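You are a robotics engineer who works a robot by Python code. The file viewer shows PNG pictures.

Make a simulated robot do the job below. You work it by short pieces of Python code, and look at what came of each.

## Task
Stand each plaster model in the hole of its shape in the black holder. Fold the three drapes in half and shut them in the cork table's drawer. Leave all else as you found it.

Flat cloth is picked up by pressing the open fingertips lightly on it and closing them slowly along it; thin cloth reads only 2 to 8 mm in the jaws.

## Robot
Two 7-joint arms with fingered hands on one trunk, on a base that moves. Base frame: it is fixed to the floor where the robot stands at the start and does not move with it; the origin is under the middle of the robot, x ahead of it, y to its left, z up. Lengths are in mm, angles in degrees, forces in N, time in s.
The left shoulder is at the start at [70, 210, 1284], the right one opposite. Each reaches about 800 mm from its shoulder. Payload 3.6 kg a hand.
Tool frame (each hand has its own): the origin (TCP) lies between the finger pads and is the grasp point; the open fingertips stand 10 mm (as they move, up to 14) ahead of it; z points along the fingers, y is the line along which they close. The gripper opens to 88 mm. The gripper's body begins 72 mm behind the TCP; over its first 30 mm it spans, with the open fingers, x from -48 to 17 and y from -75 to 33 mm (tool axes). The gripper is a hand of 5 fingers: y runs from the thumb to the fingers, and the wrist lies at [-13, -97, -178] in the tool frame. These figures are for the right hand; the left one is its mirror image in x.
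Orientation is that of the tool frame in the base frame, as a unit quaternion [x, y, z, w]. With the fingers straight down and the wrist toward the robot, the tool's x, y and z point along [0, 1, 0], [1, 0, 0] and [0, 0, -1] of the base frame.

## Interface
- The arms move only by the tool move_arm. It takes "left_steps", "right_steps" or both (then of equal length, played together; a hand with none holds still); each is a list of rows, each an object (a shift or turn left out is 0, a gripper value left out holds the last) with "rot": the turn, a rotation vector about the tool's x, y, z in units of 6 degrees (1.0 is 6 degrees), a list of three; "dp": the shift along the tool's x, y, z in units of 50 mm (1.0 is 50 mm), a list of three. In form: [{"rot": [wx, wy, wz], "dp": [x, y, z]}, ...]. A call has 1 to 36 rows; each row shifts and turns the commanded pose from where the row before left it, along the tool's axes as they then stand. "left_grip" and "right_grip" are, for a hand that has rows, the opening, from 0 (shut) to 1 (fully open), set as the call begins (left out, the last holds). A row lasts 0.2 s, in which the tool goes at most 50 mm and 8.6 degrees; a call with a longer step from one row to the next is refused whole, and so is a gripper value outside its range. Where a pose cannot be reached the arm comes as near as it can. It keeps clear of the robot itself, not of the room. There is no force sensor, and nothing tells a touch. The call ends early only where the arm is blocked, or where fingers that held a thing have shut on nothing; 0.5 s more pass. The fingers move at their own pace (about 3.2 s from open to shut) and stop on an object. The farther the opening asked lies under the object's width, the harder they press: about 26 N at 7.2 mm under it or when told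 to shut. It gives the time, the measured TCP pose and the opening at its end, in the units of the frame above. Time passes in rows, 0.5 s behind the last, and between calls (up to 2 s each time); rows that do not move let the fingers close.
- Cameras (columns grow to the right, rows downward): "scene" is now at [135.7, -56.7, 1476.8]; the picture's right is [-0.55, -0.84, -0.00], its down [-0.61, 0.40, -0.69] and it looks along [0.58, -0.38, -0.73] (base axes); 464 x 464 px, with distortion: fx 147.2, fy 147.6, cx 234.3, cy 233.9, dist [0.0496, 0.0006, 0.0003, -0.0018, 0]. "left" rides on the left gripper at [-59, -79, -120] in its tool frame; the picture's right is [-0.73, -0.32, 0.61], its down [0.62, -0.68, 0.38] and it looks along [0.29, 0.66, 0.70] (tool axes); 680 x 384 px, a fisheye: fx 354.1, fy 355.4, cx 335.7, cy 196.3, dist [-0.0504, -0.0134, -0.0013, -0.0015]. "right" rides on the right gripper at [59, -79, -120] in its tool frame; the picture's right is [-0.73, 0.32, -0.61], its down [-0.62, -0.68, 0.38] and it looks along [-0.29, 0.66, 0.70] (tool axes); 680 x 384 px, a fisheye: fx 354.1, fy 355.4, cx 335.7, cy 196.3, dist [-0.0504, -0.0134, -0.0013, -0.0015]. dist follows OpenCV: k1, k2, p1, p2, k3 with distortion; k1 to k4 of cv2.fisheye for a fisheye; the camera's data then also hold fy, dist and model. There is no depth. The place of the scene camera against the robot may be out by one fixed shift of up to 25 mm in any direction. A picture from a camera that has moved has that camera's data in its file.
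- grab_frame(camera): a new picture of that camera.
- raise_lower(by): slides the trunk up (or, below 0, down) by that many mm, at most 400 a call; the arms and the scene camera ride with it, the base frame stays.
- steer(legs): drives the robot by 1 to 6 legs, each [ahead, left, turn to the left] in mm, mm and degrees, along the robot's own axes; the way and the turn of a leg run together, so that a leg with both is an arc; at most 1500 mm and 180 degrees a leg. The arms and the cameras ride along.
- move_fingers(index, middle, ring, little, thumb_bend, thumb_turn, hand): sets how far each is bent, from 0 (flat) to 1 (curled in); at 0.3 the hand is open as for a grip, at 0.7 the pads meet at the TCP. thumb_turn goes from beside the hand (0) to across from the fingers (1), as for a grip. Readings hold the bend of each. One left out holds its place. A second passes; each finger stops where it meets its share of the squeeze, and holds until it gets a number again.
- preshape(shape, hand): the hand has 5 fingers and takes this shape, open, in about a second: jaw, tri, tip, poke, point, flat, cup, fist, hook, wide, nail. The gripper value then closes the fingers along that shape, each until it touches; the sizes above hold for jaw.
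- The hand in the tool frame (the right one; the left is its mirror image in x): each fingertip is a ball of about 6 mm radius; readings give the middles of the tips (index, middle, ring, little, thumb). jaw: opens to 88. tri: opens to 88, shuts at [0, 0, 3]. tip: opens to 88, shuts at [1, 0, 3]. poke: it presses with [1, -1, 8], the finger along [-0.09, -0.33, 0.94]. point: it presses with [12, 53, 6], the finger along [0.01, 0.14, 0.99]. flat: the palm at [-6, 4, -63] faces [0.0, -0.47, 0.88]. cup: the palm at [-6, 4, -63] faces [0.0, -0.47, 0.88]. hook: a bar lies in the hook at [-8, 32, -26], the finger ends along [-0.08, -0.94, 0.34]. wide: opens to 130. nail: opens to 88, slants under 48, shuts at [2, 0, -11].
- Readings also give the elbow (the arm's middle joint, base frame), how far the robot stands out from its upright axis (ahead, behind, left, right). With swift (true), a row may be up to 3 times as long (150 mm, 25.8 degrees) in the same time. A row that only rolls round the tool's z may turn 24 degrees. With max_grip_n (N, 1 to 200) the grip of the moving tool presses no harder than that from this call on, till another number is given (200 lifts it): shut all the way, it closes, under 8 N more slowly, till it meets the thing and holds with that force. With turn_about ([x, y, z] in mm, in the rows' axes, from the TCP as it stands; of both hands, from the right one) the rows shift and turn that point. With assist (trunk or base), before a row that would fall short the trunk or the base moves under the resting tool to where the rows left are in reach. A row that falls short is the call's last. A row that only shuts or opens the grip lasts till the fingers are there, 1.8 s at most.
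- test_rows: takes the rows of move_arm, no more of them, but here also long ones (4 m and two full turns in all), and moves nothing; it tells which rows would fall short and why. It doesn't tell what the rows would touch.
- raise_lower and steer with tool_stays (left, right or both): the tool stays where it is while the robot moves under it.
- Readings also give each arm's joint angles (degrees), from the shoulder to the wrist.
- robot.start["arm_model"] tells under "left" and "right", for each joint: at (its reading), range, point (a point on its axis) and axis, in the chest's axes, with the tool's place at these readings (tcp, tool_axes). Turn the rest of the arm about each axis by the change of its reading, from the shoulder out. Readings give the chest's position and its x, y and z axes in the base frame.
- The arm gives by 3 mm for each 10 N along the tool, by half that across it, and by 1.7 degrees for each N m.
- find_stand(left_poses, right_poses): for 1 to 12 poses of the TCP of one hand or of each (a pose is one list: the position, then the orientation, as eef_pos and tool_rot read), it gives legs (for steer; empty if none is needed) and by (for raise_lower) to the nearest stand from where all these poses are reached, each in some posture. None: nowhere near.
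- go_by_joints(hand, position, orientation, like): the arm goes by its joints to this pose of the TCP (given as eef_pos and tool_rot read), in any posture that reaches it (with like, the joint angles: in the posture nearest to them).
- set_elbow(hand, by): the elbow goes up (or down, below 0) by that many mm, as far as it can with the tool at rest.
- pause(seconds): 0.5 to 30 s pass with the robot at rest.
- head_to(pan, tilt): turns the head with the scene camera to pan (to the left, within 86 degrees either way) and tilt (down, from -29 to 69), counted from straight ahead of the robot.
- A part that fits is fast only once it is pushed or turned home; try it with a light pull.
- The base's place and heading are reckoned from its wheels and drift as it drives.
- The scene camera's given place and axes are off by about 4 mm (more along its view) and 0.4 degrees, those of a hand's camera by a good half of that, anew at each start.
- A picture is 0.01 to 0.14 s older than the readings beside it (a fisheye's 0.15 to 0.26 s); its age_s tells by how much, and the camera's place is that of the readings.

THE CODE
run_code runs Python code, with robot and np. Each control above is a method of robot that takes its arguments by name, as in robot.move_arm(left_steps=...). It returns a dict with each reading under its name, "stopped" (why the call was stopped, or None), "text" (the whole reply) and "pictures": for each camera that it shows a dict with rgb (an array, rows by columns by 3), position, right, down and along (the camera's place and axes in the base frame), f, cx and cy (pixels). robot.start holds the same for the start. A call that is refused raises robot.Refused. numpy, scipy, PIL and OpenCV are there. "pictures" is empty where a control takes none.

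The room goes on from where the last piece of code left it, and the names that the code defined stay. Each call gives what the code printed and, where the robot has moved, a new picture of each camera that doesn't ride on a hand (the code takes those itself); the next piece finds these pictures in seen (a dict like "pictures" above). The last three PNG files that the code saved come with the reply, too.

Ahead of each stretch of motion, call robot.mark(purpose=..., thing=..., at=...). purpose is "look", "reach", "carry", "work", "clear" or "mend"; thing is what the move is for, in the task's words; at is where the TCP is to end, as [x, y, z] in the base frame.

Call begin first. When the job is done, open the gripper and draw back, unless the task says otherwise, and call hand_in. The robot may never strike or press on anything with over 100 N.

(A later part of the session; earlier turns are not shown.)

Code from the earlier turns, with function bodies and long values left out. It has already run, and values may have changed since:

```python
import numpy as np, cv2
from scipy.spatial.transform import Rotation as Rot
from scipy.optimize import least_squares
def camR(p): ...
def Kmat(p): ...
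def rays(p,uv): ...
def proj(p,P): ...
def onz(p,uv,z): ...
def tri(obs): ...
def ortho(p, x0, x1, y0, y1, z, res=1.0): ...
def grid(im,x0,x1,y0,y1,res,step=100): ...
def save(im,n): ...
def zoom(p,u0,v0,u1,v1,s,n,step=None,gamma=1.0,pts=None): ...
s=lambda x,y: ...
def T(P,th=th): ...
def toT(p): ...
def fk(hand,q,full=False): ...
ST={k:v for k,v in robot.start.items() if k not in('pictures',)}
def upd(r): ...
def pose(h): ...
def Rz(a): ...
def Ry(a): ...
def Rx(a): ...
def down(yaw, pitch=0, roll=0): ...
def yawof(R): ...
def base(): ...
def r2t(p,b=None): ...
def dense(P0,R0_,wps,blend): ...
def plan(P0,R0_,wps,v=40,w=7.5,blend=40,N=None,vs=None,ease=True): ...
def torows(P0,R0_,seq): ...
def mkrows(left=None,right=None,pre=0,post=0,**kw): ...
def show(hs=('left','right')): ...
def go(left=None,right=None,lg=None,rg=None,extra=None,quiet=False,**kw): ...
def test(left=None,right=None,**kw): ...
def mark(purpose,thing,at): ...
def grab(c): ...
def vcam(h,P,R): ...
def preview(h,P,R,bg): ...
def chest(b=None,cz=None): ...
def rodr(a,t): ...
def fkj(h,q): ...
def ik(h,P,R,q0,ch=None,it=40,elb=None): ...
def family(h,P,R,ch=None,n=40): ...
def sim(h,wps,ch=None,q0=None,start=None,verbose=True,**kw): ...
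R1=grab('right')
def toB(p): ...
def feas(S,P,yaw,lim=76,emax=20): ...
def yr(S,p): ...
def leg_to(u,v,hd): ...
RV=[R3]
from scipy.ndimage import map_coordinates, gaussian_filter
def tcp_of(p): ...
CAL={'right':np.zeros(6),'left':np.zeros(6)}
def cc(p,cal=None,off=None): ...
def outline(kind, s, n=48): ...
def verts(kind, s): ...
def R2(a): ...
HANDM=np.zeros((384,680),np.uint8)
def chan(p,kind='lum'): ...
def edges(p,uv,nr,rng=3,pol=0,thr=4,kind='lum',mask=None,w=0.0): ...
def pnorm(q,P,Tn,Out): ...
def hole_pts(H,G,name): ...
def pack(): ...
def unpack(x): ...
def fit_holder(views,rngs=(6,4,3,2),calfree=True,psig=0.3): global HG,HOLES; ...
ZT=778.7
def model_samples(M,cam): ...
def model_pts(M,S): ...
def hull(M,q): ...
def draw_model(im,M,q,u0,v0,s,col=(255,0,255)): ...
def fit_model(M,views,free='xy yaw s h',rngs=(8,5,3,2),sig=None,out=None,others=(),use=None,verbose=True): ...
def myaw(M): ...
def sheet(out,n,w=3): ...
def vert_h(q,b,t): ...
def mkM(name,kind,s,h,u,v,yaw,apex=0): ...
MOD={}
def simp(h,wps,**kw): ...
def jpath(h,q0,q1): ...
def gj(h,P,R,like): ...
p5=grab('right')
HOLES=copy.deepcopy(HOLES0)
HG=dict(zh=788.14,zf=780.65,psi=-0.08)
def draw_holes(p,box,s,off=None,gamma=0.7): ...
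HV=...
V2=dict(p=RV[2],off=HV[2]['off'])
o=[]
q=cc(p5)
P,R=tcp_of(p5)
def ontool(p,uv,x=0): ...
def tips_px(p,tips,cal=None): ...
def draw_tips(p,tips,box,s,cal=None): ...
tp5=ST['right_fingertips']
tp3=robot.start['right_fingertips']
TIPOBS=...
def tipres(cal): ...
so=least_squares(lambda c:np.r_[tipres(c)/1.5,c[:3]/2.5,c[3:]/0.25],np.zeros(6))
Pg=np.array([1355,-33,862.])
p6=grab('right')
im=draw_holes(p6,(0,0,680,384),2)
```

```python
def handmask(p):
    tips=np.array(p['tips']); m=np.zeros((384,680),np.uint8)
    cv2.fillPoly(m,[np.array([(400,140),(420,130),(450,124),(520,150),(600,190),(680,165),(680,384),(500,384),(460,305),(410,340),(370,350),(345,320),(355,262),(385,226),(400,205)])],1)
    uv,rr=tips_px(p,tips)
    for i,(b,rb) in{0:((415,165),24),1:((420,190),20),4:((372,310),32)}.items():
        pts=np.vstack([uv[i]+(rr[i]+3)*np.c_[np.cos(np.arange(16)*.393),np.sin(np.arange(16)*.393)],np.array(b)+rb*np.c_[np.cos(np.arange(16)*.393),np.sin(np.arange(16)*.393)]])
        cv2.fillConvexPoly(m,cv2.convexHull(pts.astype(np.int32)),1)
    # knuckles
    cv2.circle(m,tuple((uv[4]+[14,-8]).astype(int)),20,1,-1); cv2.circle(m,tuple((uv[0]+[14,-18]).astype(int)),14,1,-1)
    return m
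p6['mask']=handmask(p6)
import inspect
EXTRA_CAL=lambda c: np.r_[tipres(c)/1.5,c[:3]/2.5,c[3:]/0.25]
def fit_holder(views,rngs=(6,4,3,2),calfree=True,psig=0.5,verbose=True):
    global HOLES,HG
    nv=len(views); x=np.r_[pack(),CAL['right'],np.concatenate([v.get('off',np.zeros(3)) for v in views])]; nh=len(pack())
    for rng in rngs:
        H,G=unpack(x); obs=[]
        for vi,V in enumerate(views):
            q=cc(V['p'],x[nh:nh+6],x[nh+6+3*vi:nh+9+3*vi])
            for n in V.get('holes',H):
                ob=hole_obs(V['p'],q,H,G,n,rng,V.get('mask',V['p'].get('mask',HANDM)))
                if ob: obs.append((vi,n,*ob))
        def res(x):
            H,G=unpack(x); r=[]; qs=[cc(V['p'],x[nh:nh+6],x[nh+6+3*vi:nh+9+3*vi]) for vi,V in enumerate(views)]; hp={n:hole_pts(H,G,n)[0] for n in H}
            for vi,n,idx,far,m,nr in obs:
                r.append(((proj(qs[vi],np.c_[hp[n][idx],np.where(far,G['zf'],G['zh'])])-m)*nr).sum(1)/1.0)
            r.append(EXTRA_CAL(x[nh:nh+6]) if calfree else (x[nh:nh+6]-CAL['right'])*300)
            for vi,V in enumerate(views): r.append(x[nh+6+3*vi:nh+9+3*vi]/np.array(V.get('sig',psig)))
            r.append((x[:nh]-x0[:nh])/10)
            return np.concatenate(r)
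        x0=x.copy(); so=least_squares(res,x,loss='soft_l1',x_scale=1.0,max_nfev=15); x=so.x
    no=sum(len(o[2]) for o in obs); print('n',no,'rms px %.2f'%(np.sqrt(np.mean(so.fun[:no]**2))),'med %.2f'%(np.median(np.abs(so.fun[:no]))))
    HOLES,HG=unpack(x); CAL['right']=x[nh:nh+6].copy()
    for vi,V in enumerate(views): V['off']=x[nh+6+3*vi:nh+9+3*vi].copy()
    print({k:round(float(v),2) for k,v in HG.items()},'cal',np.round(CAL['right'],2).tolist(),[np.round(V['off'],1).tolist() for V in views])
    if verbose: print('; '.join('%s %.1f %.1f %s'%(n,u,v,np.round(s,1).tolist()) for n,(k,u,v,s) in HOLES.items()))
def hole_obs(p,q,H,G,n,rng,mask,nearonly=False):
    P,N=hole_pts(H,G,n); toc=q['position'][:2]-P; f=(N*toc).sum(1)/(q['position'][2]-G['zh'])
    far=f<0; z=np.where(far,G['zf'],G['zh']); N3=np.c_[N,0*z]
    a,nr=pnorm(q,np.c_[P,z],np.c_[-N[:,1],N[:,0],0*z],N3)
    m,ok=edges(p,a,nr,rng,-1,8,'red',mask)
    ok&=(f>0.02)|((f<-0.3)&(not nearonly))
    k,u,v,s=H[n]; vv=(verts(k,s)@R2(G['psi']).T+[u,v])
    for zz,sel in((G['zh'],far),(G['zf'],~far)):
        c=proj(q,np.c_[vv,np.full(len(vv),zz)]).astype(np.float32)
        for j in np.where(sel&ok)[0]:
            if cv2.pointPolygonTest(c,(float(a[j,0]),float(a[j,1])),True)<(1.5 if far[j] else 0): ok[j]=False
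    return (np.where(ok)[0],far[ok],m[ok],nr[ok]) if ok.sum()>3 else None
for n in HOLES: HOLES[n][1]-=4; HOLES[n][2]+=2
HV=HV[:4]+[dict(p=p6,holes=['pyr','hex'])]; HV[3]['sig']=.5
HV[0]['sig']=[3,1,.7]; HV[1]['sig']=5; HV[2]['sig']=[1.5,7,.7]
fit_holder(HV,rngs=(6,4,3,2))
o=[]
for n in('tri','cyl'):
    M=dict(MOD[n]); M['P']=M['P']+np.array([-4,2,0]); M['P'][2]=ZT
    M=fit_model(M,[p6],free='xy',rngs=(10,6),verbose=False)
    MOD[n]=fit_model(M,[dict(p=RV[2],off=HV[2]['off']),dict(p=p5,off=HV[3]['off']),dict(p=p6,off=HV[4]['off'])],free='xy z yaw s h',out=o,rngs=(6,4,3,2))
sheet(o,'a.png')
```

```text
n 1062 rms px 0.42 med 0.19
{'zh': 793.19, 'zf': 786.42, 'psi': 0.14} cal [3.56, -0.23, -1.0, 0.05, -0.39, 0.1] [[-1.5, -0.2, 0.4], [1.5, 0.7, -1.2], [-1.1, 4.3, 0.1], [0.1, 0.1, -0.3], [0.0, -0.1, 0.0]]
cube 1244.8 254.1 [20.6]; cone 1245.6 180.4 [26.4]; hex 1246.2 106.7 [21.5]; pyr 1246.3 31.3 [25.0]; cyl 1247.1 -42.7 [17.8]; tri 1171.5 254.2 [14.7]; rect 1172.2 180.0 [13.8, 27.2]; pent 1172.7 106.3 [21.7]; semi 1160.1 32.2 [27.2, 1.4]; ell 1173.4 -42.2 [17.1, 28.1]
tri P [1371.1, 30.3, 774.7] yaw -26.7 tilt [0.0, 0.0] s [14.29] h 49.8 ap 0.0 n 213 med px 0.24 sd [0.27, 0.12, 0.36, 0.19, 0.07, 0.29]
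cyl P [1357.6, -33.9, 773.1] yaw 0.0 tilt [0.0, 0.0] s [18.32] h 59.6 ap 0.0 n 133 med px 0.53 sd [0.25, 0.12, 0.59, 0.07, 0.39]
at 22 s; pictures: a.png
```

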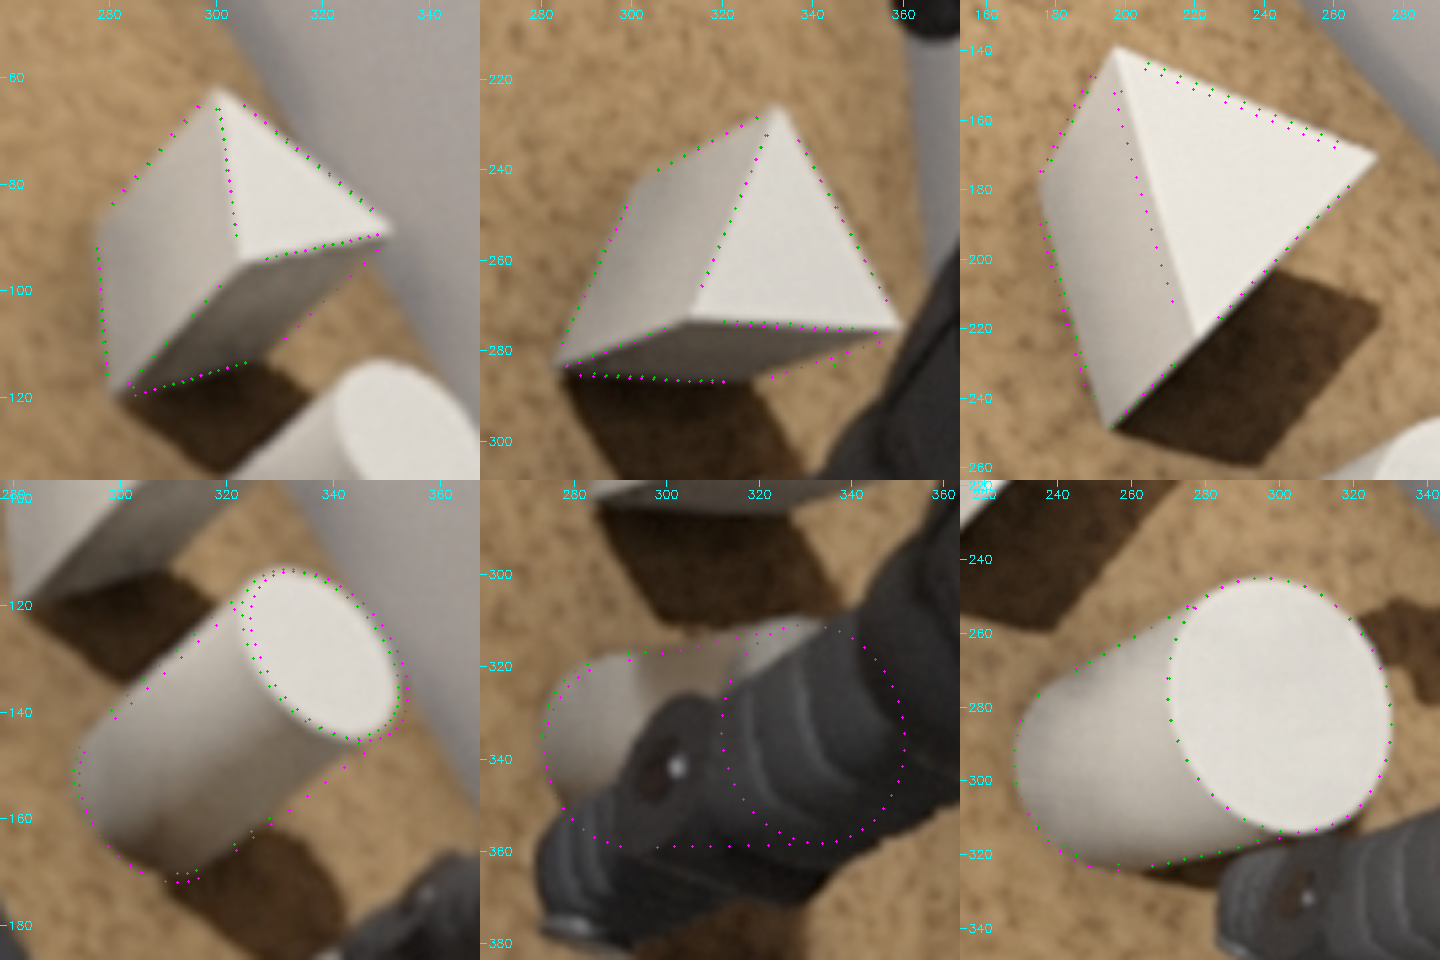

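```python
def cork_matches(pa,pb,box,z,res=0.5,half=14,step=16,sr=12,excl=()):
    ims=[];ms=[]
    for p in(pa,pb):
        q=cc(p); im=ortho(q,*box,z,res).astype(np.float32); g=im.mean(2)
        cork=(im[...,0]>im[...,2]*1.25)&(im[...,0]>70)&(im[...,1]>im[...,0]*0.65)
        q2=dict(q); mk=p.get('mask',HANDM); yy,xx=np.mgrid[:384,:680]; q2['rgb']=(((mk==0)&(np.hypot(xx-336,yy-196)<335))*255).astype(np.uint8)
        ok=(ortho(q2,*box,z,res)>250)&(cv2.medianBlur(cork.astype(np.uint8),7)>0)
        g=gaussian_filter(g,1.5)/np.maximum(gaussian_filter(g,7),1)-1; ims.append(g.astype(np.float32)); ms.append(ok)
    H=int(half/res); S=int(sr/res); out=[]
    for i in range(H+S,ims[0].shape[0]-H-S,int(step/res)):
        for j in range(H+S,ims[0].shape[1]-H-S,int(step/res)):
            if not(ms[0][i-H-6:i+H+6,j-H-6:j+H+6].all() and ms[1][i-H-6:i+H+6,j-H-6:j+H+6].all()): continue
            c=cv2.matchTemplate(ims[1][i-H-S:i+H+S,j-H-S:j+H+S],ims[0][i-H:i+H,j-H:j+H],cv2.TM_CCOEFF_NORMED); a,b=np.unravel_index(c.argmax(),c.shape)
            if c[a,b]<0.55 or min(a,b)==0 or max(a,b)==2*S: continue
            da=(c[a-1,b]-c[a+1,b])/(2*(c[a-1,b]-2*c[a,b]+c[a+1,b])); db=(c[a,b-1]-c[a,b+1])/(2*(c[a,b-1]-2*c[a,b]+c[a,b+1]))
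            A=np.array([box[1]-i*res,box[3]-j*res,z]); B=A-np.array([a+da-S,b+db-S,0])*res
            out.append((proj(cc(pa),A)[0],proj(cc(pb),B)[0],A,B-A,c[a,b]))
    return out
CAL['right']=np.array([4.18,-0.67,-0.4,0.09,-0.09,0.01])
m56=cork_matches(p5,p6,(1270,1470,-80,320),ZT); print(len(m56))
for m in m56[::6]: print(m[2][:2],m[3][:2],round(float(m[4]),2))
def cres(pa,pb,ms,cal,z,oa=None,ob=None):
    return (onz(cc(pa,cal,oa),[m[0] for m in ms],z)-onz(cc(pb,cal,ob),[m[1] for m in ms],z))[:,:2].ravel()
so=least_squares(lambda x:np.r_[cres(p5,p6,m56,x[:6],x[6],None,x[7:])/0.7,EXTRA_CAL(x[:6]),x[7:]/0.7],np.r_[CAL['right'],ZT,0,0,0],loss='soft_l1')
print(np.round(so.x,2).tolist(),np.round(np.sqrt(np.diag(np.linalg.inv(so.jac.T@so.jac))),2).tolist(),'rms',np.std(cres(p5,p6,m56,so.x[:6],so.x[6],None,so.x[7:])))
save(np.hstack([zoom(p6,0,244,140,384,6,None,gamma=0.5,step=10),zoom(p5,120,244,260,384,6,None,gamma=0.5,step=10)]),'a.png')
```

```text
59
[1428.  198.] [1.8 1.2] 0.82
[1396.  182.] [1.6 1.1] 0.9
[1380.  198.] [1.6 1.1] 0.92
[1380.  102.] [1.5 0.7] 0.96
[1364.  134.] [1.6 0.8] 0.94
[1348.  166.] [1.5 0.8] 0.9
[1348.   70.] [1.4 0.5] 0.97
[1332.  102.] [1.4 0.6] 0.97
[1316.  150.] [1.3 0.8] 0.95
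[1316.   54.] [1.3 0.3] 0.97
[4.6, -0.95, -0.22, 0.07, 0.07, -0.09, 777.25, -0.4, 0.01, -0.4] [0.73, 0.81, 0.81, 0.19, 0.15, 0.19, 2.37, 0.66, 0.61, 0.71] rms 0.06146775878349044
at 22 s; pictures: a.png
```

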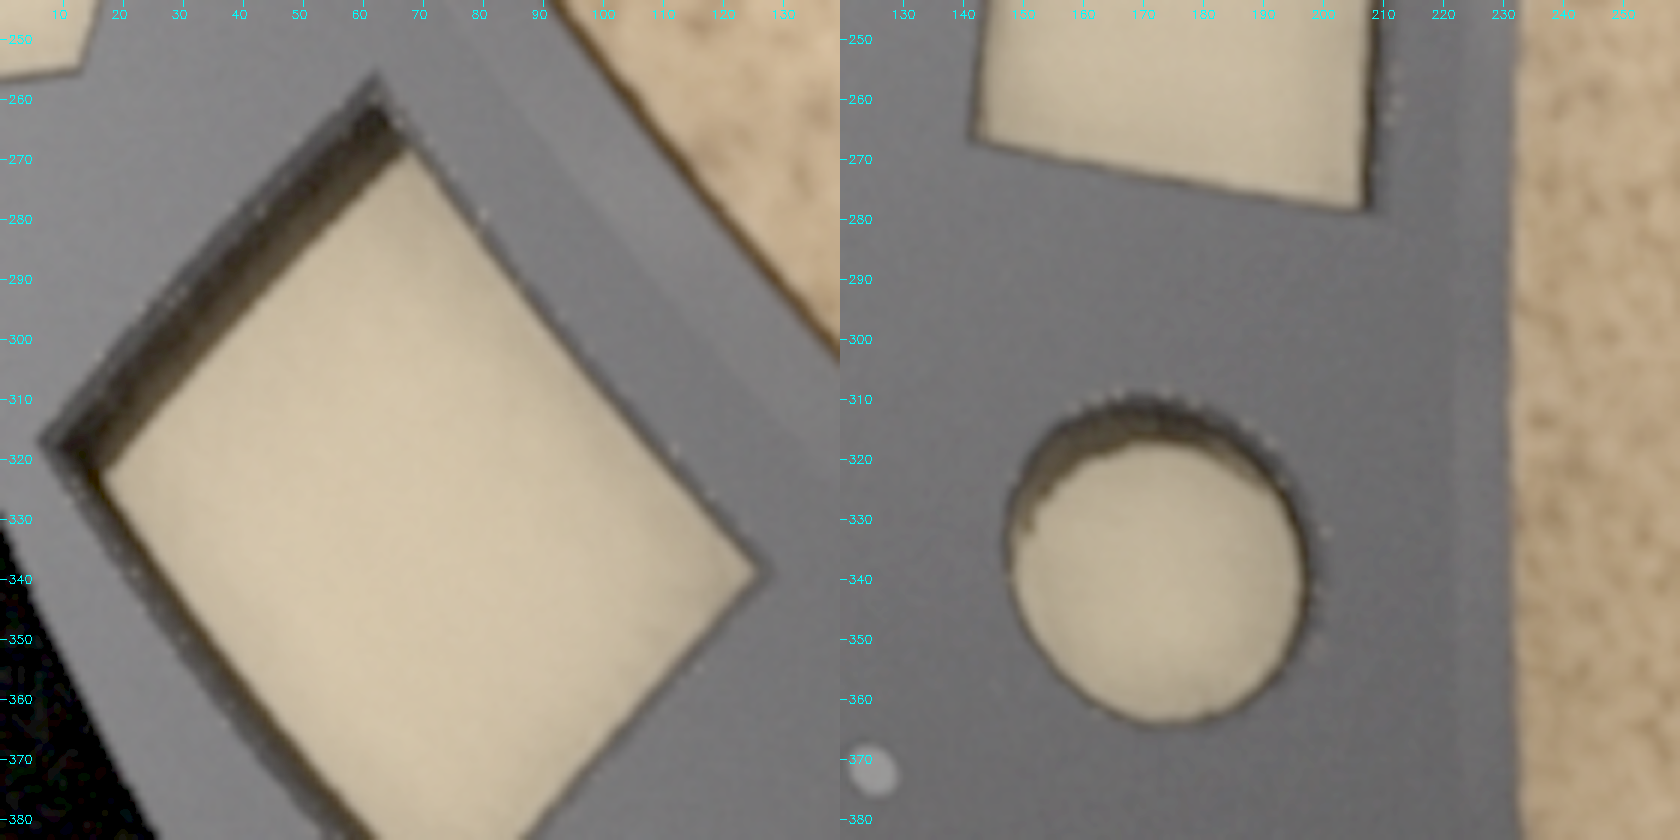

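```python
CAL['right']=so.x[:6].copy(); ZT=777.5
o=[]
for n in('tri','cyl'):
    M=dict(MOD[n]); M['P']=M['P'].copy(); M['P'][2]=ZT
    M=fit_model(M,[p6],free='xy h',rngs=(10,6),verbose=False)
    MOD[n]=fit_model(M,[p6],free='xy yaw s h',out=o,rngs=(6,4,3,2))
fit_model(MOD['tri'],[p5],free='xy yaw s h',out=o,rngs=(6,4,3,2))
sheet(o,'a.png')
M=MOD['cyl']; Rg=down(12); Pg=M['P']+[0,0,M['h']-15]+Rg@np.array([0,0.5,0]); print(Pg)
go(right=[(Pg,Rg)],v=18)
r=upd(robot.move_arm(right_steps=[{'dp':[0,0,0]}],right_grip=0.0,max_grip_n=10)); print(r['text'])
```

```text
tri P [1371.2, 29.8, 777.5] yaw -26.3 tilt [0.0, 0.0] s [14.03] h 49.8 ap 0.0 n 68 med px 0.11 sd [0.17, 0.07, 0.2, 0.06, 0.28]
cyl P [1356.2, -33.5, 777.5] yaw 0.0 tilt [0.0, 0.0] s [18.11] h 57.4 ap 0.0 n 63 med px 0.12 sd [0.17, 0.1, 0.07, 0.29]
tri P [1370.7, 29.9, 777.5] yaw -26.6 tilt [0.0, 0.0] s [14.15] h 49.4 ap 0.0 n 77 med px 0.12 sd [0.26, 0.14, 0.27, 0.09, 0.36]
[1356.7  -33.4  819.9]
right err [ 0.1 -0.6 -0.2] ang 0.16 grip 58.8 t 23.0
t: 25.3
left_eef_pos: [832.8, 183.2, 960.2]
left_tool_rot: [0.887, 0.463, 0.0, -0.002]
left_grip_width: 87.9
left_shape: jaw
left_bend: [0.3, 0.3, 0.3, 0.3, 0.3, 0.97]
left_fingertips: [[-5.0, 48.6, 1.4], [9.2, 50.4, 2.7], [22.7, 50.0, -0.3], [35.7, 47.7, -16.3], [-0.6, -50.0, 1.7]]
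left_joint angles: [16.0, 56.7, -25.8, 113.9, 80.5, -67.2, -39.2]
left_elbow: [469.0, 218.0, 1119.0]
right_eef_pos: [1263.6, -496.2, 819.6]
right_tool_rot: [0.755, 0.656, -0.001, 0.002]
right_grip_width: 28.5
right_shape: tri
right_bend: [0.58, 0.59, 0.99, 1.0, 0.55, 1.0]
right_fingertips: [[6.2, 18.2, 3.5], [-6.9, 18.0, 3.6], [-20.7, -6.3, -51.1], [-29.4, -6.8, -55.8], [-0.1, -23.6, 2.3]]
right_joint angles: [-6.9, 25.7, 33.0, 83.9, 17.2, -55.8, 13.2]
right_elbow: [872.0, -498.0, 1014.0]
right joints allow a turn about the tool's z of: [120.0, -90.0]
trunk travel left (down, up): [-820.0, 120.0]
robot x, y, heading: [614.8, -242.8, 35.3]
stands out: [480.0, 270.0, 540.0, 630.0]
chest position: [617.5, -240.4, 1284.0]
chest axes: [[0.8171, 0.5765, -0.0016], [-0.5765, 0.8171, 0.0003], [0.0015, 0.0007, 1.0]]
head pan, tilt: [-33.3, 46.3]
at 25 s; pictures: scene, a.png
```

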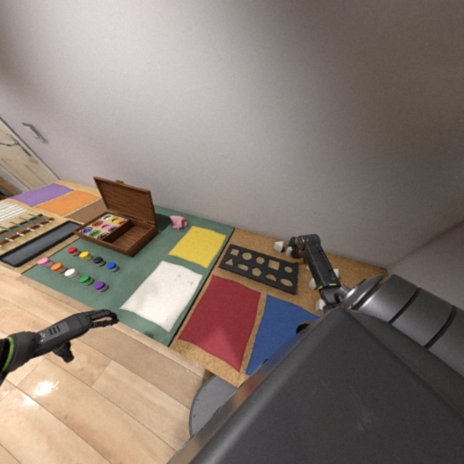

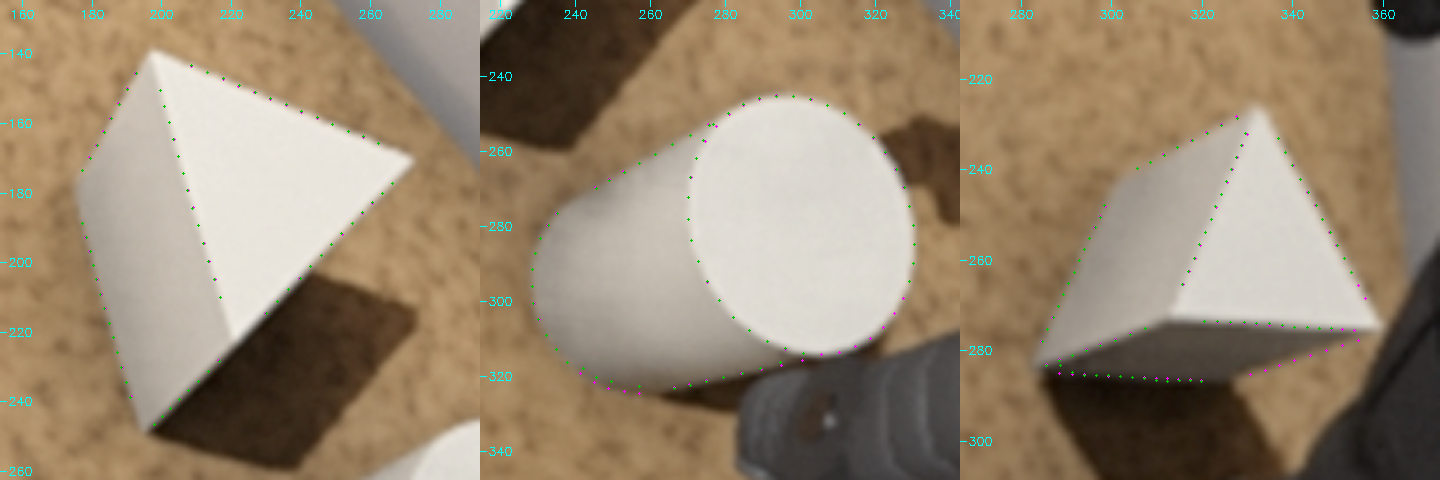

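```python
def grabr():
    p=grab('right'); p['tips']=ST['right_fingertips']; p['mask']=handmask(p); return p
p7=grabr()
im=draw_holes(p7,(0,0,680,384),2); draw_model(im,MOD['cyl'],cc(p7),0,0,2)
cs,_=cv2.findContours(cv2.resize(p7['mask'],None,fx=2,fy=2,interpolation=cv2.INTER_NEAREST),cv2.RETR_LIST,cv2.CHAIN_APPROX_SIMPLE); cv2.drawContours(im,cs,-1,(0,255,0),1); save(im,'r.png')
SHDIR=np.array([0.35,-0.94])   # shadows fall this way
def hole_obs(p,q,H,G,n,rng,mask,nearonly=False):
    P,N=hole_pts(H,G,n); toc=q['position'][:2]-P; f=(N*toc).sum(1)/(q['position'][2]-G['zh'])
    far=f<0; z=np.where(far,G['zf'],G['zh']); N3=np.c_[N,0*z]
    a,nr=pnorm(q,np.c_[P,z],np.c_[-N[:,1],N[:,0],0*z],N3)
    m,ok=edges(p,a,nr,rng,-1,8,'red',mask)
    lit=(N@SHDIR)>0.1
    ok&=(f>0.05)|((f<-0.15)&lit&(not nearonly))
    k,u,v,s=H[n]; vv=(verts(k,s)@R2(G['psi']).T+[u,v])
    for zz,sel in((G['zh'],far),(G['zf'],~far)):
        c=proj(q,np.c_[vv,np.full(len(vv),zz)]).astype(np.float32)
        for j in np.where(sel&ok)[0]:
            if cv2.pointPolygonTest(c,(float(a[j,0]),float(a[j,1])),True)<(1.5 if far[j] else 0): ok[j]=False
    return (np.where(ok)[0],far[ok],m[ok],nr[ok]) if ok.sum()>3 else None
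# per-view pose errors with 6 terms
def cc(p,cal=None,off=None):
    h=p['cam']
    if h=='scene': return p
    cal=CAL[h] if cal is None else cal
    if '_T' not in p: p['_T']=tcp_of(p)
    q=dict(p); C=camR(p)@Rot.from_rotvec(np.radians(cal[3:])).as_matrix(); pos=p['position']+p['_T'][1]@cal[:3]
    if off is not None:
        if len(off)==6:
            E=Rot.from_rotvec(np.radians(off[3:])).as_matrix(); C=E@C; pos=p['_T'][0]+E@(pos-p['_T'][0])
        pos=pos+off[:3]
    q['position']=pos; q['right'],q['down'],q['along']=C.T
    return q
CELL={'cube':(1,0),'cone':(1,1),'hex':(1,2),'pyr':(1,3),'cyl':(1,4),'tri':(0,0),'rect':(0,1),'pent':(0,2),'semi':(0,3),'ell':(0,4)}
GRID=np.array([1172.,254.,74.5,74.5])
def bundle(views,pairs,rngs=(5,3,2),gsig=0.15):
    global HOLES,HG,ZT,GRID
    nh=len(pack()); nv=len(views); x=np.r_[pack(),CAL['right'],ZT,GRID,np.concatenate([np.r_[v.get('off',np.zeros(6)),0,0,0][:6] for v in views])]; k0=nh+11
    cam=lambda x,i: cc(views[i]['p'],x[nh:nh+6],x[k0+6*i:k0+6*i+6])
    for rng in rngs:
        H,G=unpack(x); obs=[]
        for vi,V in enumerate(views):
            for n in V.get('holes',H):
                ob=hole_obs(V['p'],cam(x,vi),H,G,n,rng,V.get('mask',V['p'].get('mask',HANDM)))
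                if ob: obs.append((vi,n,*ob))
        def res(x):
            H,G=unpack(x); r=[]; qs=[cam(x,i) for i in range(nv)]; hp={n:hole_pts(H,G,n)[0] for n in H}
            for vi,n,idx,far,m,nr in obs:
                r.append(((proj(qs[vi],np.c_[hp[n][idx],np.where(far,G['zf'],G['zh'])])-m)*nr).sum(1)/0.6)
            for i,j,A,B in pairs: r.append((onz(qs[i],A,x[nh+6])-onz(qs[j],B,x[nh+6]))[:,:2].ravel()/0.3)
            r.append(EXTRA_CAL(x[nh:nh+6]))
            for vi,V in enumerate(views): r.append(x[k0+6*vi:k0+6*vi+6]/np.array(V.get('sig',[.5,.5,.5,.1,.1,.1])))
            g=x[nh+7:nh+11]
            for n,(a,b) in CELL.items():
                e=g[:2]+R2(G['psi'])@np.array([a*g[2],-b*g[3]])-H[n][1:3]; r.append(e/np.array([50 if n=='semi' else gsig,gsig]))
            r.append((x[:nh]-x0[:nh])/10)
            return np.concatenate(r)
        x0=x.copy(); so=least_squares(res,x,loss='soft_l1',max_nfev=12); x=so.x
    no=sum(len(o[2]) for o in obs); nc=sum(2*len(p[2]) for p in pairs); sd=np.sqrt(np.diag(np.linalg.inv(so.jac.T@so.jac)))
    print('n',no,'rms px %.2f'%(np.sqrt(np.mean(so.fun[:no]**2))*.6),'cork',nc,'rms %.2f'%(np.std(so.fun[no:no+nc])*.3))
    HOLES,HG=unpack(x); CAL['right']=x[nh:nh+6].copy(); ZT=float(x[nh+6]); GRID=x[nh+7:nh+11].copy()
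    for vi,V in enumerate(views): V['off']=x[k0+6*vi:k0+6*vi+6].copy(); print('  off',np.round(V['off'],2).tolist())
    print({k:round(float(v),2) for k,v in HG.items()},'ZT %.2f sd %.2f'%(ZT,sd[nh+6]),'grid',np.round(GRID,2).tolist(),'cal',np.round(CAL['right'],2).tolist())
    print('; '.join('%s %.1f %.1f %s'%(n,u,v,np.round(s,1).tolist()) for n,(k,u,v,s) in HOLES.items()))
def mkpairs(views,ij,box=(1090,1470,-330,320)):
    out=[]
    for i,j in ij:
        m=cork_matches(views[i]['p'],views[j]['p'],box,ZT,half=11,step=20)
        if len(m)>2:
            d=np.array([a[3] for a in m]); ok=np.linalg.norm(d-np.median(d,0),axis=1)<4; m=[a for a,k in zip(m,ok) if k]
            out.append((i,j,np.array([a[0] for a in m]),np.array([a[1] for a in m])))
        print(i,j,len(m),end='; ')
    return out
for n,s_ in{'pyr':[25.9],'cyl':[18.9]}.items(): HOLES[n][3]=s_
LOOSE=[6,6,3,.5,.5,1.5]
BV=[dict(p=p5),dict(p=p6,holes=['pyr','hex']),dict(p=p7,holes=['pyr']),dict(p=RV[0],sig=[3,1,.6,.15,.15,.15],off=HV[0]['off']),dict(p=RV[1],sig=LOOSE,off=HV[1]['off']),dict(p=RV[2],sig=LOOSE,off=HV[2]['off'])]
PAIRS=mkpairs(BV,[(0,1),(0,2),(1,2),(0,4),(0,5),(1,5),(0,3)])
bundle(BV,PAIRS)
```

```text
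0 1 38; 0 2 24; 1 2 32; 0 4 56; 0 5 35; 1 5 42; 0 3 6; n 791 rms px 0.17 cork 466 rms 0.10
  off [0.65, -0.02, -0.09, -0.0, -0.02, 0.0]
  off [-0.13, -0.17, -0.34, 0.03, -0.03, -0.03]
  off [-0.3, 0.26, 0.01, 0.02, 0.03, 0.04]
  off [-1.58, -0.35, 1.04, -0.05, -0.12, -0.05]
  off [2.16, 0.4, -0.44, -0.01, 0.0, -0.0]
  off [0.68, 4.04, 0.36, 0.14, -0.08, 0.36]
{'zh': 794.44, 'zf': 787.53, 'psi': 0.43} ZT 778.42 sd 1.15 grid [1172.92, 253.13, 73.68, 73.82] cal [4.51, -1.34, -0.18, 0.16, 0.11, 0.01]
cube 1246.6 253.6 [20.9]; cone 1247.1 179.9 [26.6]; hex 1247.7 106.1 [21.6]; pyr 1248.3 32.3 [25.9]; cyl 1248.8 -41.6 [18.7]; tri 1173.0 253.1 [14.9]; rect 1173.5 179.3 [13.9, 27.7]; pent 1174.0 105.5 [21.9]; semi 1161.3 31.7 [27.5, 1.2]; ell 1175.1 -42.2 [16.8, 28.7]
at 25 s; pictures: r.png
```

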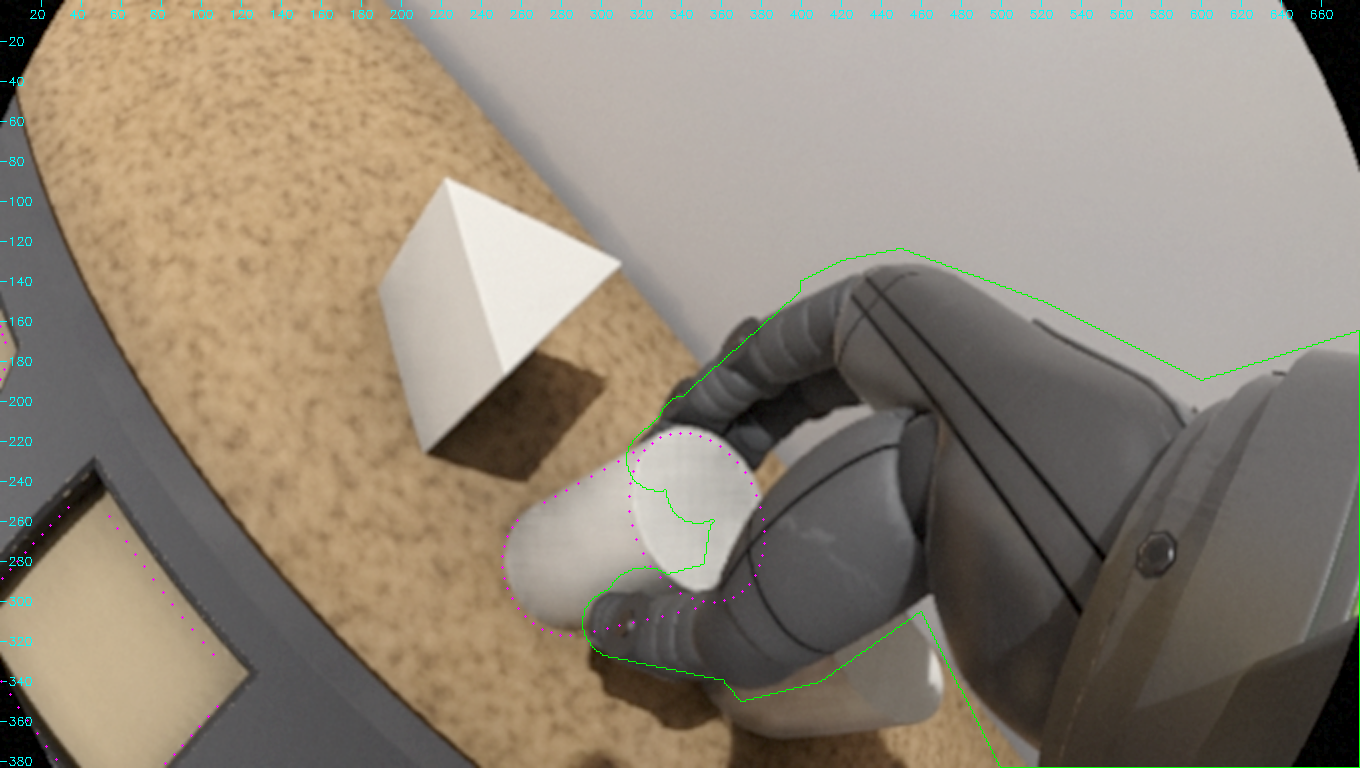

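```python
def handmask(p,held=False):
    tips=np.array(p['tips']); m=np.zeros((384,680),np.uint8)
    cv2.fillPoly(m,[np.array([(420,130),(450,124),(520,150),(600,190),(680,165),(680,384),(500,384),(460,305),(410,340),(370,350),(345,320),(356,285),(369,262),(385,236),(410,215),(414,170)])],1)
    uv,rr=tips_px(p,tips); ci=np.c_[np.cos(np.arange(16)*.393),np.sin(np.arange(16)*.393)]
    for i,(b,rb) in{0:((415,162),24),1:((420,190),20),4:((372,314),30)}.items():
        if held and i<4: continue
        cv2.fillConvexPoly(m,cv2.convexHull(np.vstack([uv[i]+(rr[i]+2)*ci,np.array(b)+rb*ci]).astype(np.int32)),1)
    w=np.clip((abs(tips[4][1])-22)/28,0,1)
    cv2.circle(m,tuple((uv[4]+[8+10*w,2-24*w]).astype(int)),20,1,-1)
    if not held: cv2.circle(m,tuple((uv[0]+[14,-18]).astype(int)),14,1,-1)
    return m
def grabr(held=False):
    p=grab('right'); p['tips']=ST['right_fingertips']; p['mask']=handmask(p,held); return p
def rel(M,P,R): return R.T@(M['P']-P),R.T@M['R']
def at_tool(M,G,P,R): m=dict(M); m['P']=P+R@G[0]; m['R']=R@G[1]; return m
p7['mask']=handmask(p7,True); o=[]
M=dict(MOD['cyl']); M['P']=M['P'].copy(); M['P'][2]=ZT
M=fit_model(M,[p6],free='xy s h',rngs=(4,3,2)); MOD['cyl']=M
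M7=fit_model(M,[p7],free='xy z tilt',sig=dict(z=0.5),out=o,rngs=(5,3,2))
G=rel(M7,*tcp_of(p7)); print(G[0])
P,R=pose('right'); h_=HOLES['cyl']; Ph=np.array([h_[1],h_[2],HG['zh']+6])-R@G[0]; print(Ph)
mark('carry','cylinder plaster model',Ph-[0,0,13])
go(right=[(P+[0,0,45],R,20),([Ph[0],Ph[1],P[2]+45],R,20),(Ph,R)],v=25,post=3)
p8=grabr(True)
M8=fit_model(at_tool(M7,G,*tcp_of(p8)),[p8],free='xy z tilt',sig=dict(z=0.5),out=o,rngs=(5,3,2)); print(rel(M8,*tcp_of(p8))[0])
sheet(o,'a.png'); im=draw_holes(p8,(100,100,480,384),3.5); save(im,'r.png')
```

```text
cyl P [1355.8, -33.3, 778.4] yaw 0.0 tilt [0.0, 0.0] s [18.05] h 57.1 ap 0.0 n 63 med px 0.12 sd [0.17, 0.09, 0.07, 0.28]
cyl P [1357.0, -33.0, 778.6] yaw -0.0 tilt [0.1, 0.2] s [18.05] h 57.1 ap 0.0 n 46 med px 0.15 sd [0.27, 0.12, 0.31, 0.16, 0.18]
[ 1.2 -0.2 41. ]
[1249.1  -42.6  841.4]
right err [-0.3 -0.1  0.3] ang 0.00 grip 28.2 t 27.7
cyl P [1248.6, -41.1, 800.9] yaw -0.0 tilt [0.1, -0.2] s [18.05] h 57.1 ap 0.0 n 47 med px 0.11 sd [0.18, 0.12, 0.28, 0.15, 0.17]
[ 1.6 -0.2 40.9]
at 28 s; pictures: scene, a.png, r.png
```

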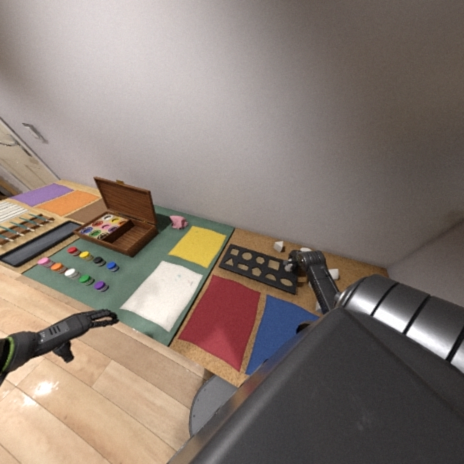

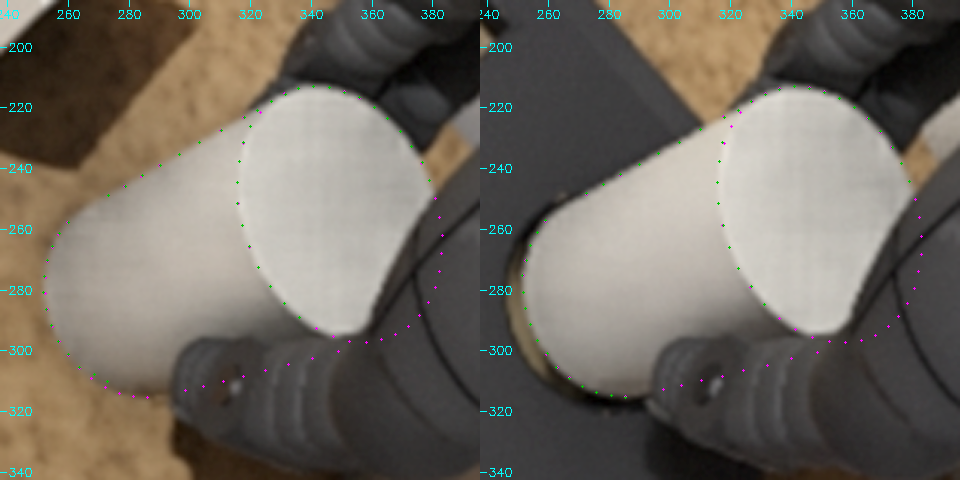

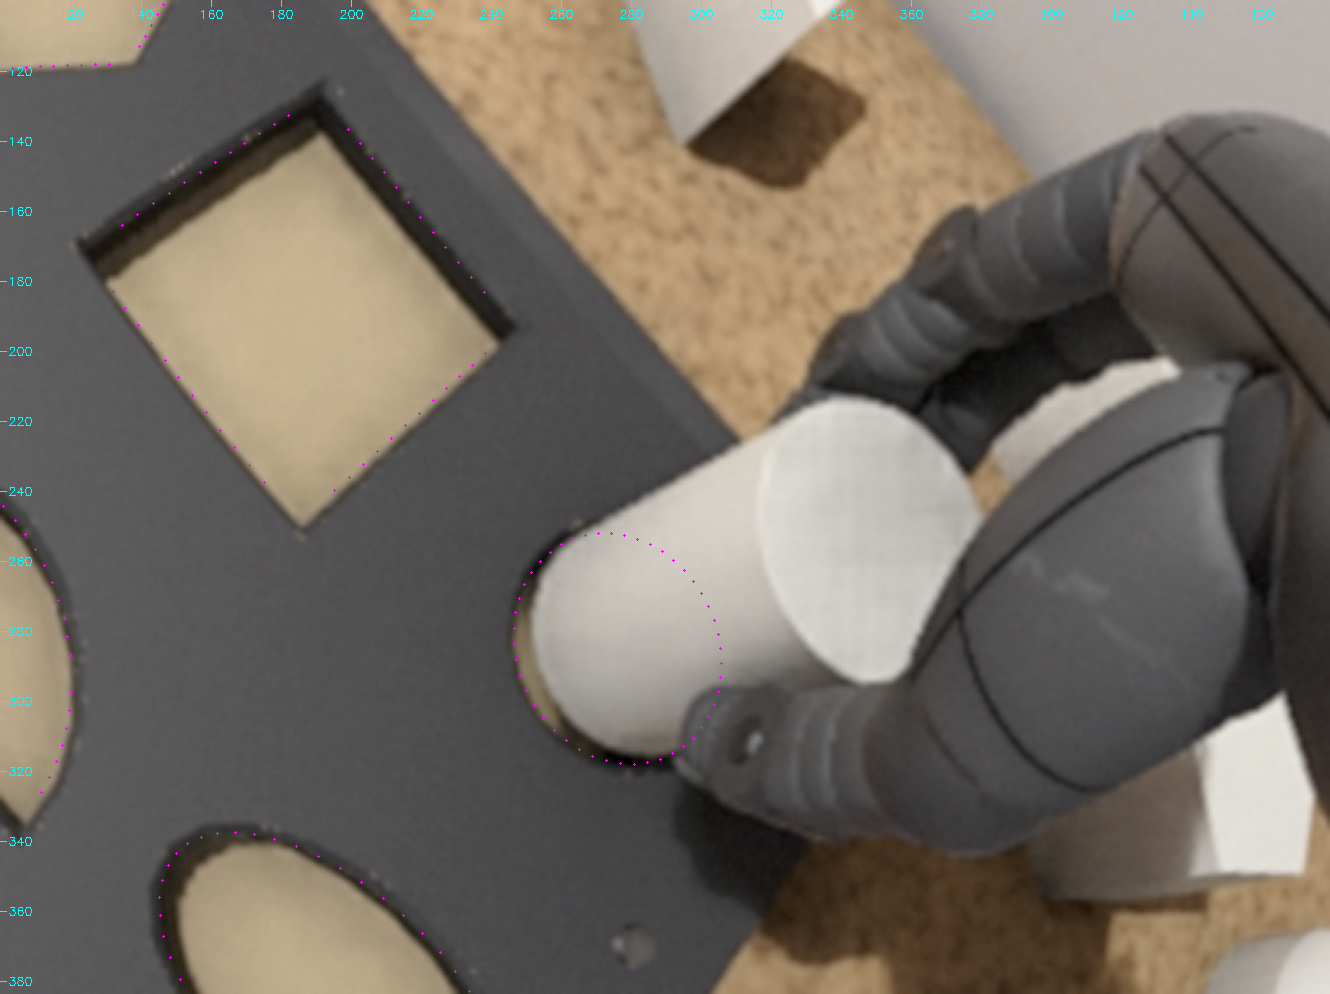

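```python
PLACED={}
def occl(p,models,grow=5):
    m=np.zeros((384,680),np.uint8); q=cc(p)
    for M in models:
        if ((M['P']-q['position'])@q['along'])>20: cv2.fillConvexPoly(m,hull(M,q).astype(np.int32),1)
    return cv2.dilate(m,np.ones((2*grow+1,2*grow+1),np.uint8))
def register(p,models=(),holes=None,sig=(1,1,.7,.12,.12,.2),rngs=(4,2.5,2)):
    mask=handmask(p)|occl(p,list(models)+list(PLACED.values())); y=np.zeros(6); holes=[n for n in (holes or HOLES) if n not in PLACED]
    for rng in rngs:
        q=cc(p,off=y); obs=[(n,hole_obs(p,q,HOLES,HG,n,rng,mask)) for n in holes]; obs=[(n,*o) for n,o in obs if o]
        def res(y):
            q=cc(p,off=y); return np.concatenate([((proj(q,np.c_[hole_pts(HOLES,HG,n)[0][idx],np.where(far,HG['zf'],HG['zh'])])-m)*nr).sum(1)/0.6 for n,idx,far,m,nr in obs]+[y/np.array(sig)])
        so=least_squares(res,y,loss='soft_l1'); y=so.x
    no=sum(len(o[1]) for o in obs); print('register',np.round(y,2).tolist(),'n',{o[0]:len(o[1]) for o in obs},'rms %.2f'%(np.std(so.fun[:no])*.6 if no else 0))
    return y,mask
off,mk8=register(p8,[M8])
BV.append(dict(p=p8,mask=mk8,off=off)); PAIRS+=mkpairs(BV,[(0,6),(1,6),(2,6),(5,6)])
bundle(BV,PAIRS,rngs=(3,2))
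M=dict(MOD['cyl']); M['P']=M['P'].copy(); M['P'][2]=ZT
M=fit_model(M,[dict(p=p6,off=BV[1]['off'])],free='xy s h',rngs=(4,3,2)); MOD['cyl']=M
M7=fit_model(M,[dict(p=p7,off=BV[2]['off'])],free='xy z tilt',sig=dict(z=0.3),rngs=(5,3,2))
G=rel(M7,*tcp_of(p7)); M8=fit_model(at_tool(M7,G,*tcp_of(p8)),[dict(p=p8,off=BV[6]['off'])],free='xy z tilt',sig=dict(z=0.5),rngs=(5,3,2))
print('to go',np.array([HOLES['cyl'][1],HOLES['cyl'][2],HG['zf']])-M8['P'])
```

```text
register [0.21, 0.45, -0.11, -0.05, 0.01, 0.02] n {'cone': 23, 'hex': 30, 'pyr': 24, 'pent': 18, 'semi': 6, 'ell': 6} rms 0.21
0 6 23; 1 6 30; 2 6 28; 5 6 27; n 897 rms px 0.19 cork 682 rms 0.17
  off [0.51, -0.02, 0.07, 0.0, -0.05, -0.01]
  off [-0.21, -0.28, -0.27, 0.02, -0.03, -0.03]
  off [-0.38, 0.17, 0.07, 0.02, 0.02, 0.04]
  off [-1.72, -0.51, 0.99, -0.05, -0.19, -0.07]
  off [1.98, 0.34, -0.36, -0.02, -0.06, -0.03]
  off [0.55, 4.01, 0.58, 0.13, -0.12, 0.34]
  off [0.18, 0.21, -0.31, 0.03, 0.08, 0.03]
{'zh': 794.78, 'zf': 787.64, 'psi': 0.44} ZT 778.75 sd 1.02 grid [1172.66, 252.87, 73.64, 73.77] cal [4.48, -1.32, -0.34, 0.15, 0.06, -0.01]
cube 1246.3 253.4 [20.9]; cone 1246.8 179.7 [26.6]; hex 1247.4 106.0 [21.7]; pyr 1248.0 32.2 [25.9]; cyl 1248.6 -41.7 [18.8]; tri 1172.7 252.8 [14.9]; rect 1173.3 179.1 [14.0, 27.7]; pent 1173.8 105.4 [21.9]; semi 1161.1 31.6 [27.5, 1.2]; ell 1174.9 -42.2 [16.9, 28.7]
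cyl P [1355.2, -33.3, 778.8] yaw 0.0 tilt [0.0, 0.0] s [17.99] h 57.0 ap 0.0 n 63 med px 0.11 sd [0.17, 0.09, 0.07, 0.28]
cyl P [1356.4, -32.7, 779.0] yaw -0.0 tilt [0.1, 0.1] s [17.99] h 57.0 ap 0.0 n 47 med px 0.12 sd [0.28, 0.13, 0.34, 0.16, 0.19]
cyl P [1248.3, -40.7, 801.1] yaw -0.0 tilt [0.2, -0.3] s [17.99] h 57.0 ap 0.0 n 47 med px 0.11 sd [0.18, 0.12, 0.27, 0.15, 0.17]
to go [  0.3  -0.9 -13.5]
at 28 s; pictures: none, as the robot has not moved
```

```python
d=np.array([HOLES['cyl'][1],HOLES['cyl'][2],HG['zf']])-M8['P']; P,R=pose('right')
go(right=[(P+[d[0],d[1],-3],R,0),(P+d+[0,0,-0.5],R)],v=4.5,post=1,ease=False)
p9=grabr(True); o=[]
G8=rel(M8,*tcp_of(p8)); off9,_=register(p9,[at_tool(M8,G8,*tcp_of(p9))])
M9=fit_model(at_tool(M8,G8,*tcp_of(p9)),[dict(p=p9,off=off9)],free='xy z tilt',sig=dict(z=3),use=('top','crease','sil'),out=o,rngs=(5,3,2)); print(G8[0],rel(M9,*tcp_of(p9))[0])
save(np.hstack([zoom(p8,230,200,400,340,4,None),zoom(p9,230,200,400,340,4,None)]),'r.png')
```

```text
right err [ 0.1 -0.1  0.3] ang 0.00 grip 28.8 t 28.9
register [0.36, 0.52, 2.75, -0.02, -0.05, 0.02] n {'cone': 20, 'hex': 29, 'pyr': 24, 'pent': 17, 'semi': 6, 'ell': 7} rms 0.15
cyl P [1251.6, -41.8, 788.5] yaw 0.0 tilt [-0.6, -0.0] s [17.99] h 57.0 ap 0.0 n 32 med px 0.11 sd [2.38, 0.61, 1.61, 0.26, 0.98]
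[ 2.1 -0.4 40.7] [ 1.3  2.5 39.5]
at 29 s; pictures: scene, r.png
```

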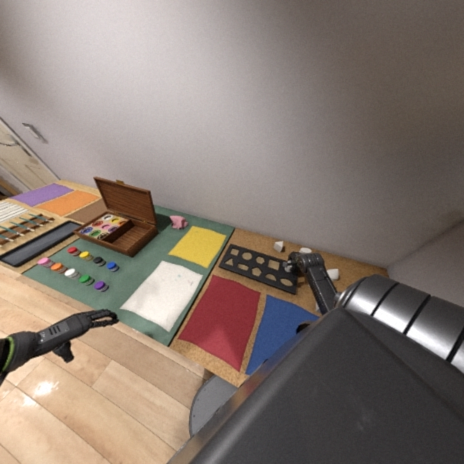

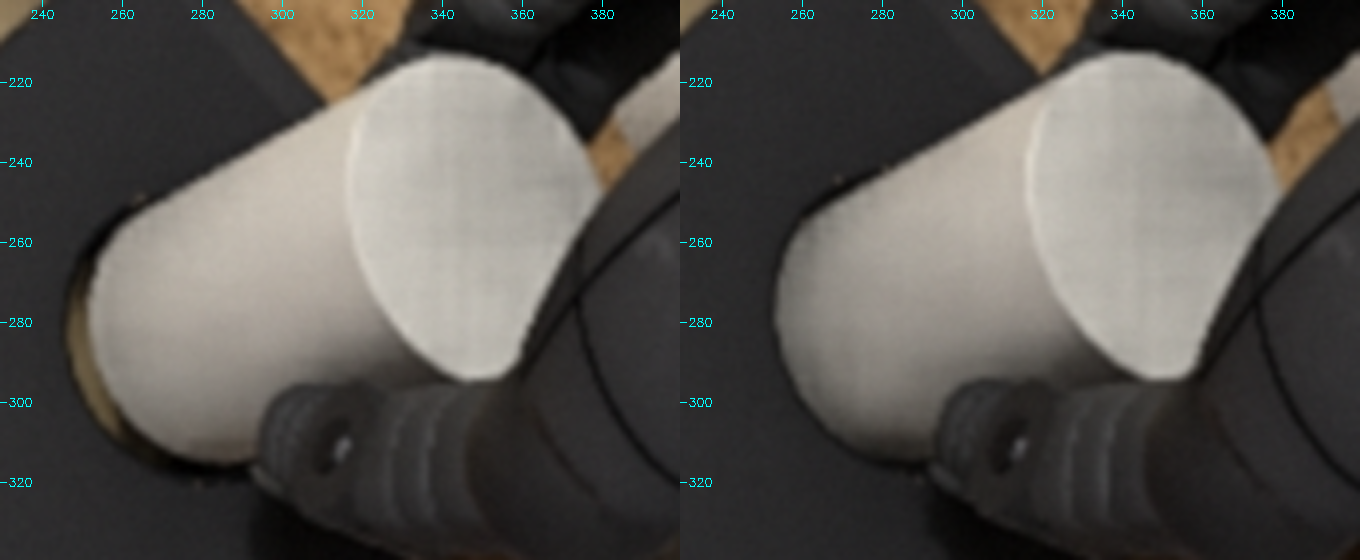

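```python
mark('clear','cylinder plaster model',pose('right')[0]+[0,0,50])
r=upd(robot.move_arm(right_steps=[{'dp':[0,0,0]}],right_grip=0.58)); print(ST['t'],ST['right_grip_width'],ST['right_fingertips'],pose('right')[0])
p10=grabr(); o=[]
M=dict(MOD['cyl']); M['P']=np.array([HOLES['cyl'][1],HOLES['cyl'][2],HG['zf']]); M['R']=np.eye(3)
off10,_=register(p10,[M])
p10['mask']=handmask(p10,True)
M10=fit_model(M,[dict(p=p10,off=off10)],free='xy z',sig=dict(z=3,xy=1),use=('top','crease','sil'),out=o,rngs=(5,3,2))
save(np.hstack([zoom(p9,230,200,400,340,4,None),zoom(p10,230,200,400,340,4,None)]),'r.png')
```

```text
30.4 50.4 [[7.8, 30.9, 3.1], [-6.9, 30.6, 3.1], [-21.3, -5.7, -47.7], [-30.8, -6.6, -53.4], [0.1, -31.8, 3.1]] [1249.3  -43.4  828.2]
register [-0.2, 0.04, 0.19, -0.03, -0.02, 0.03] n {'cone': 18, 'hex': 29, 'pyr': 24, 'pent': 17, 'semi': 6, 'ell': 7} rms 0.16
cyl P [1248.2, -41.4, 787.3] yaw 0.0 tilt [0.0, 0.0] s [17.99] h 57.0 ap 0.0 n 34 med px 0.11 sd [0.39, 0.12, 0.45]
at 30 s; pictures: scene, r.png
```

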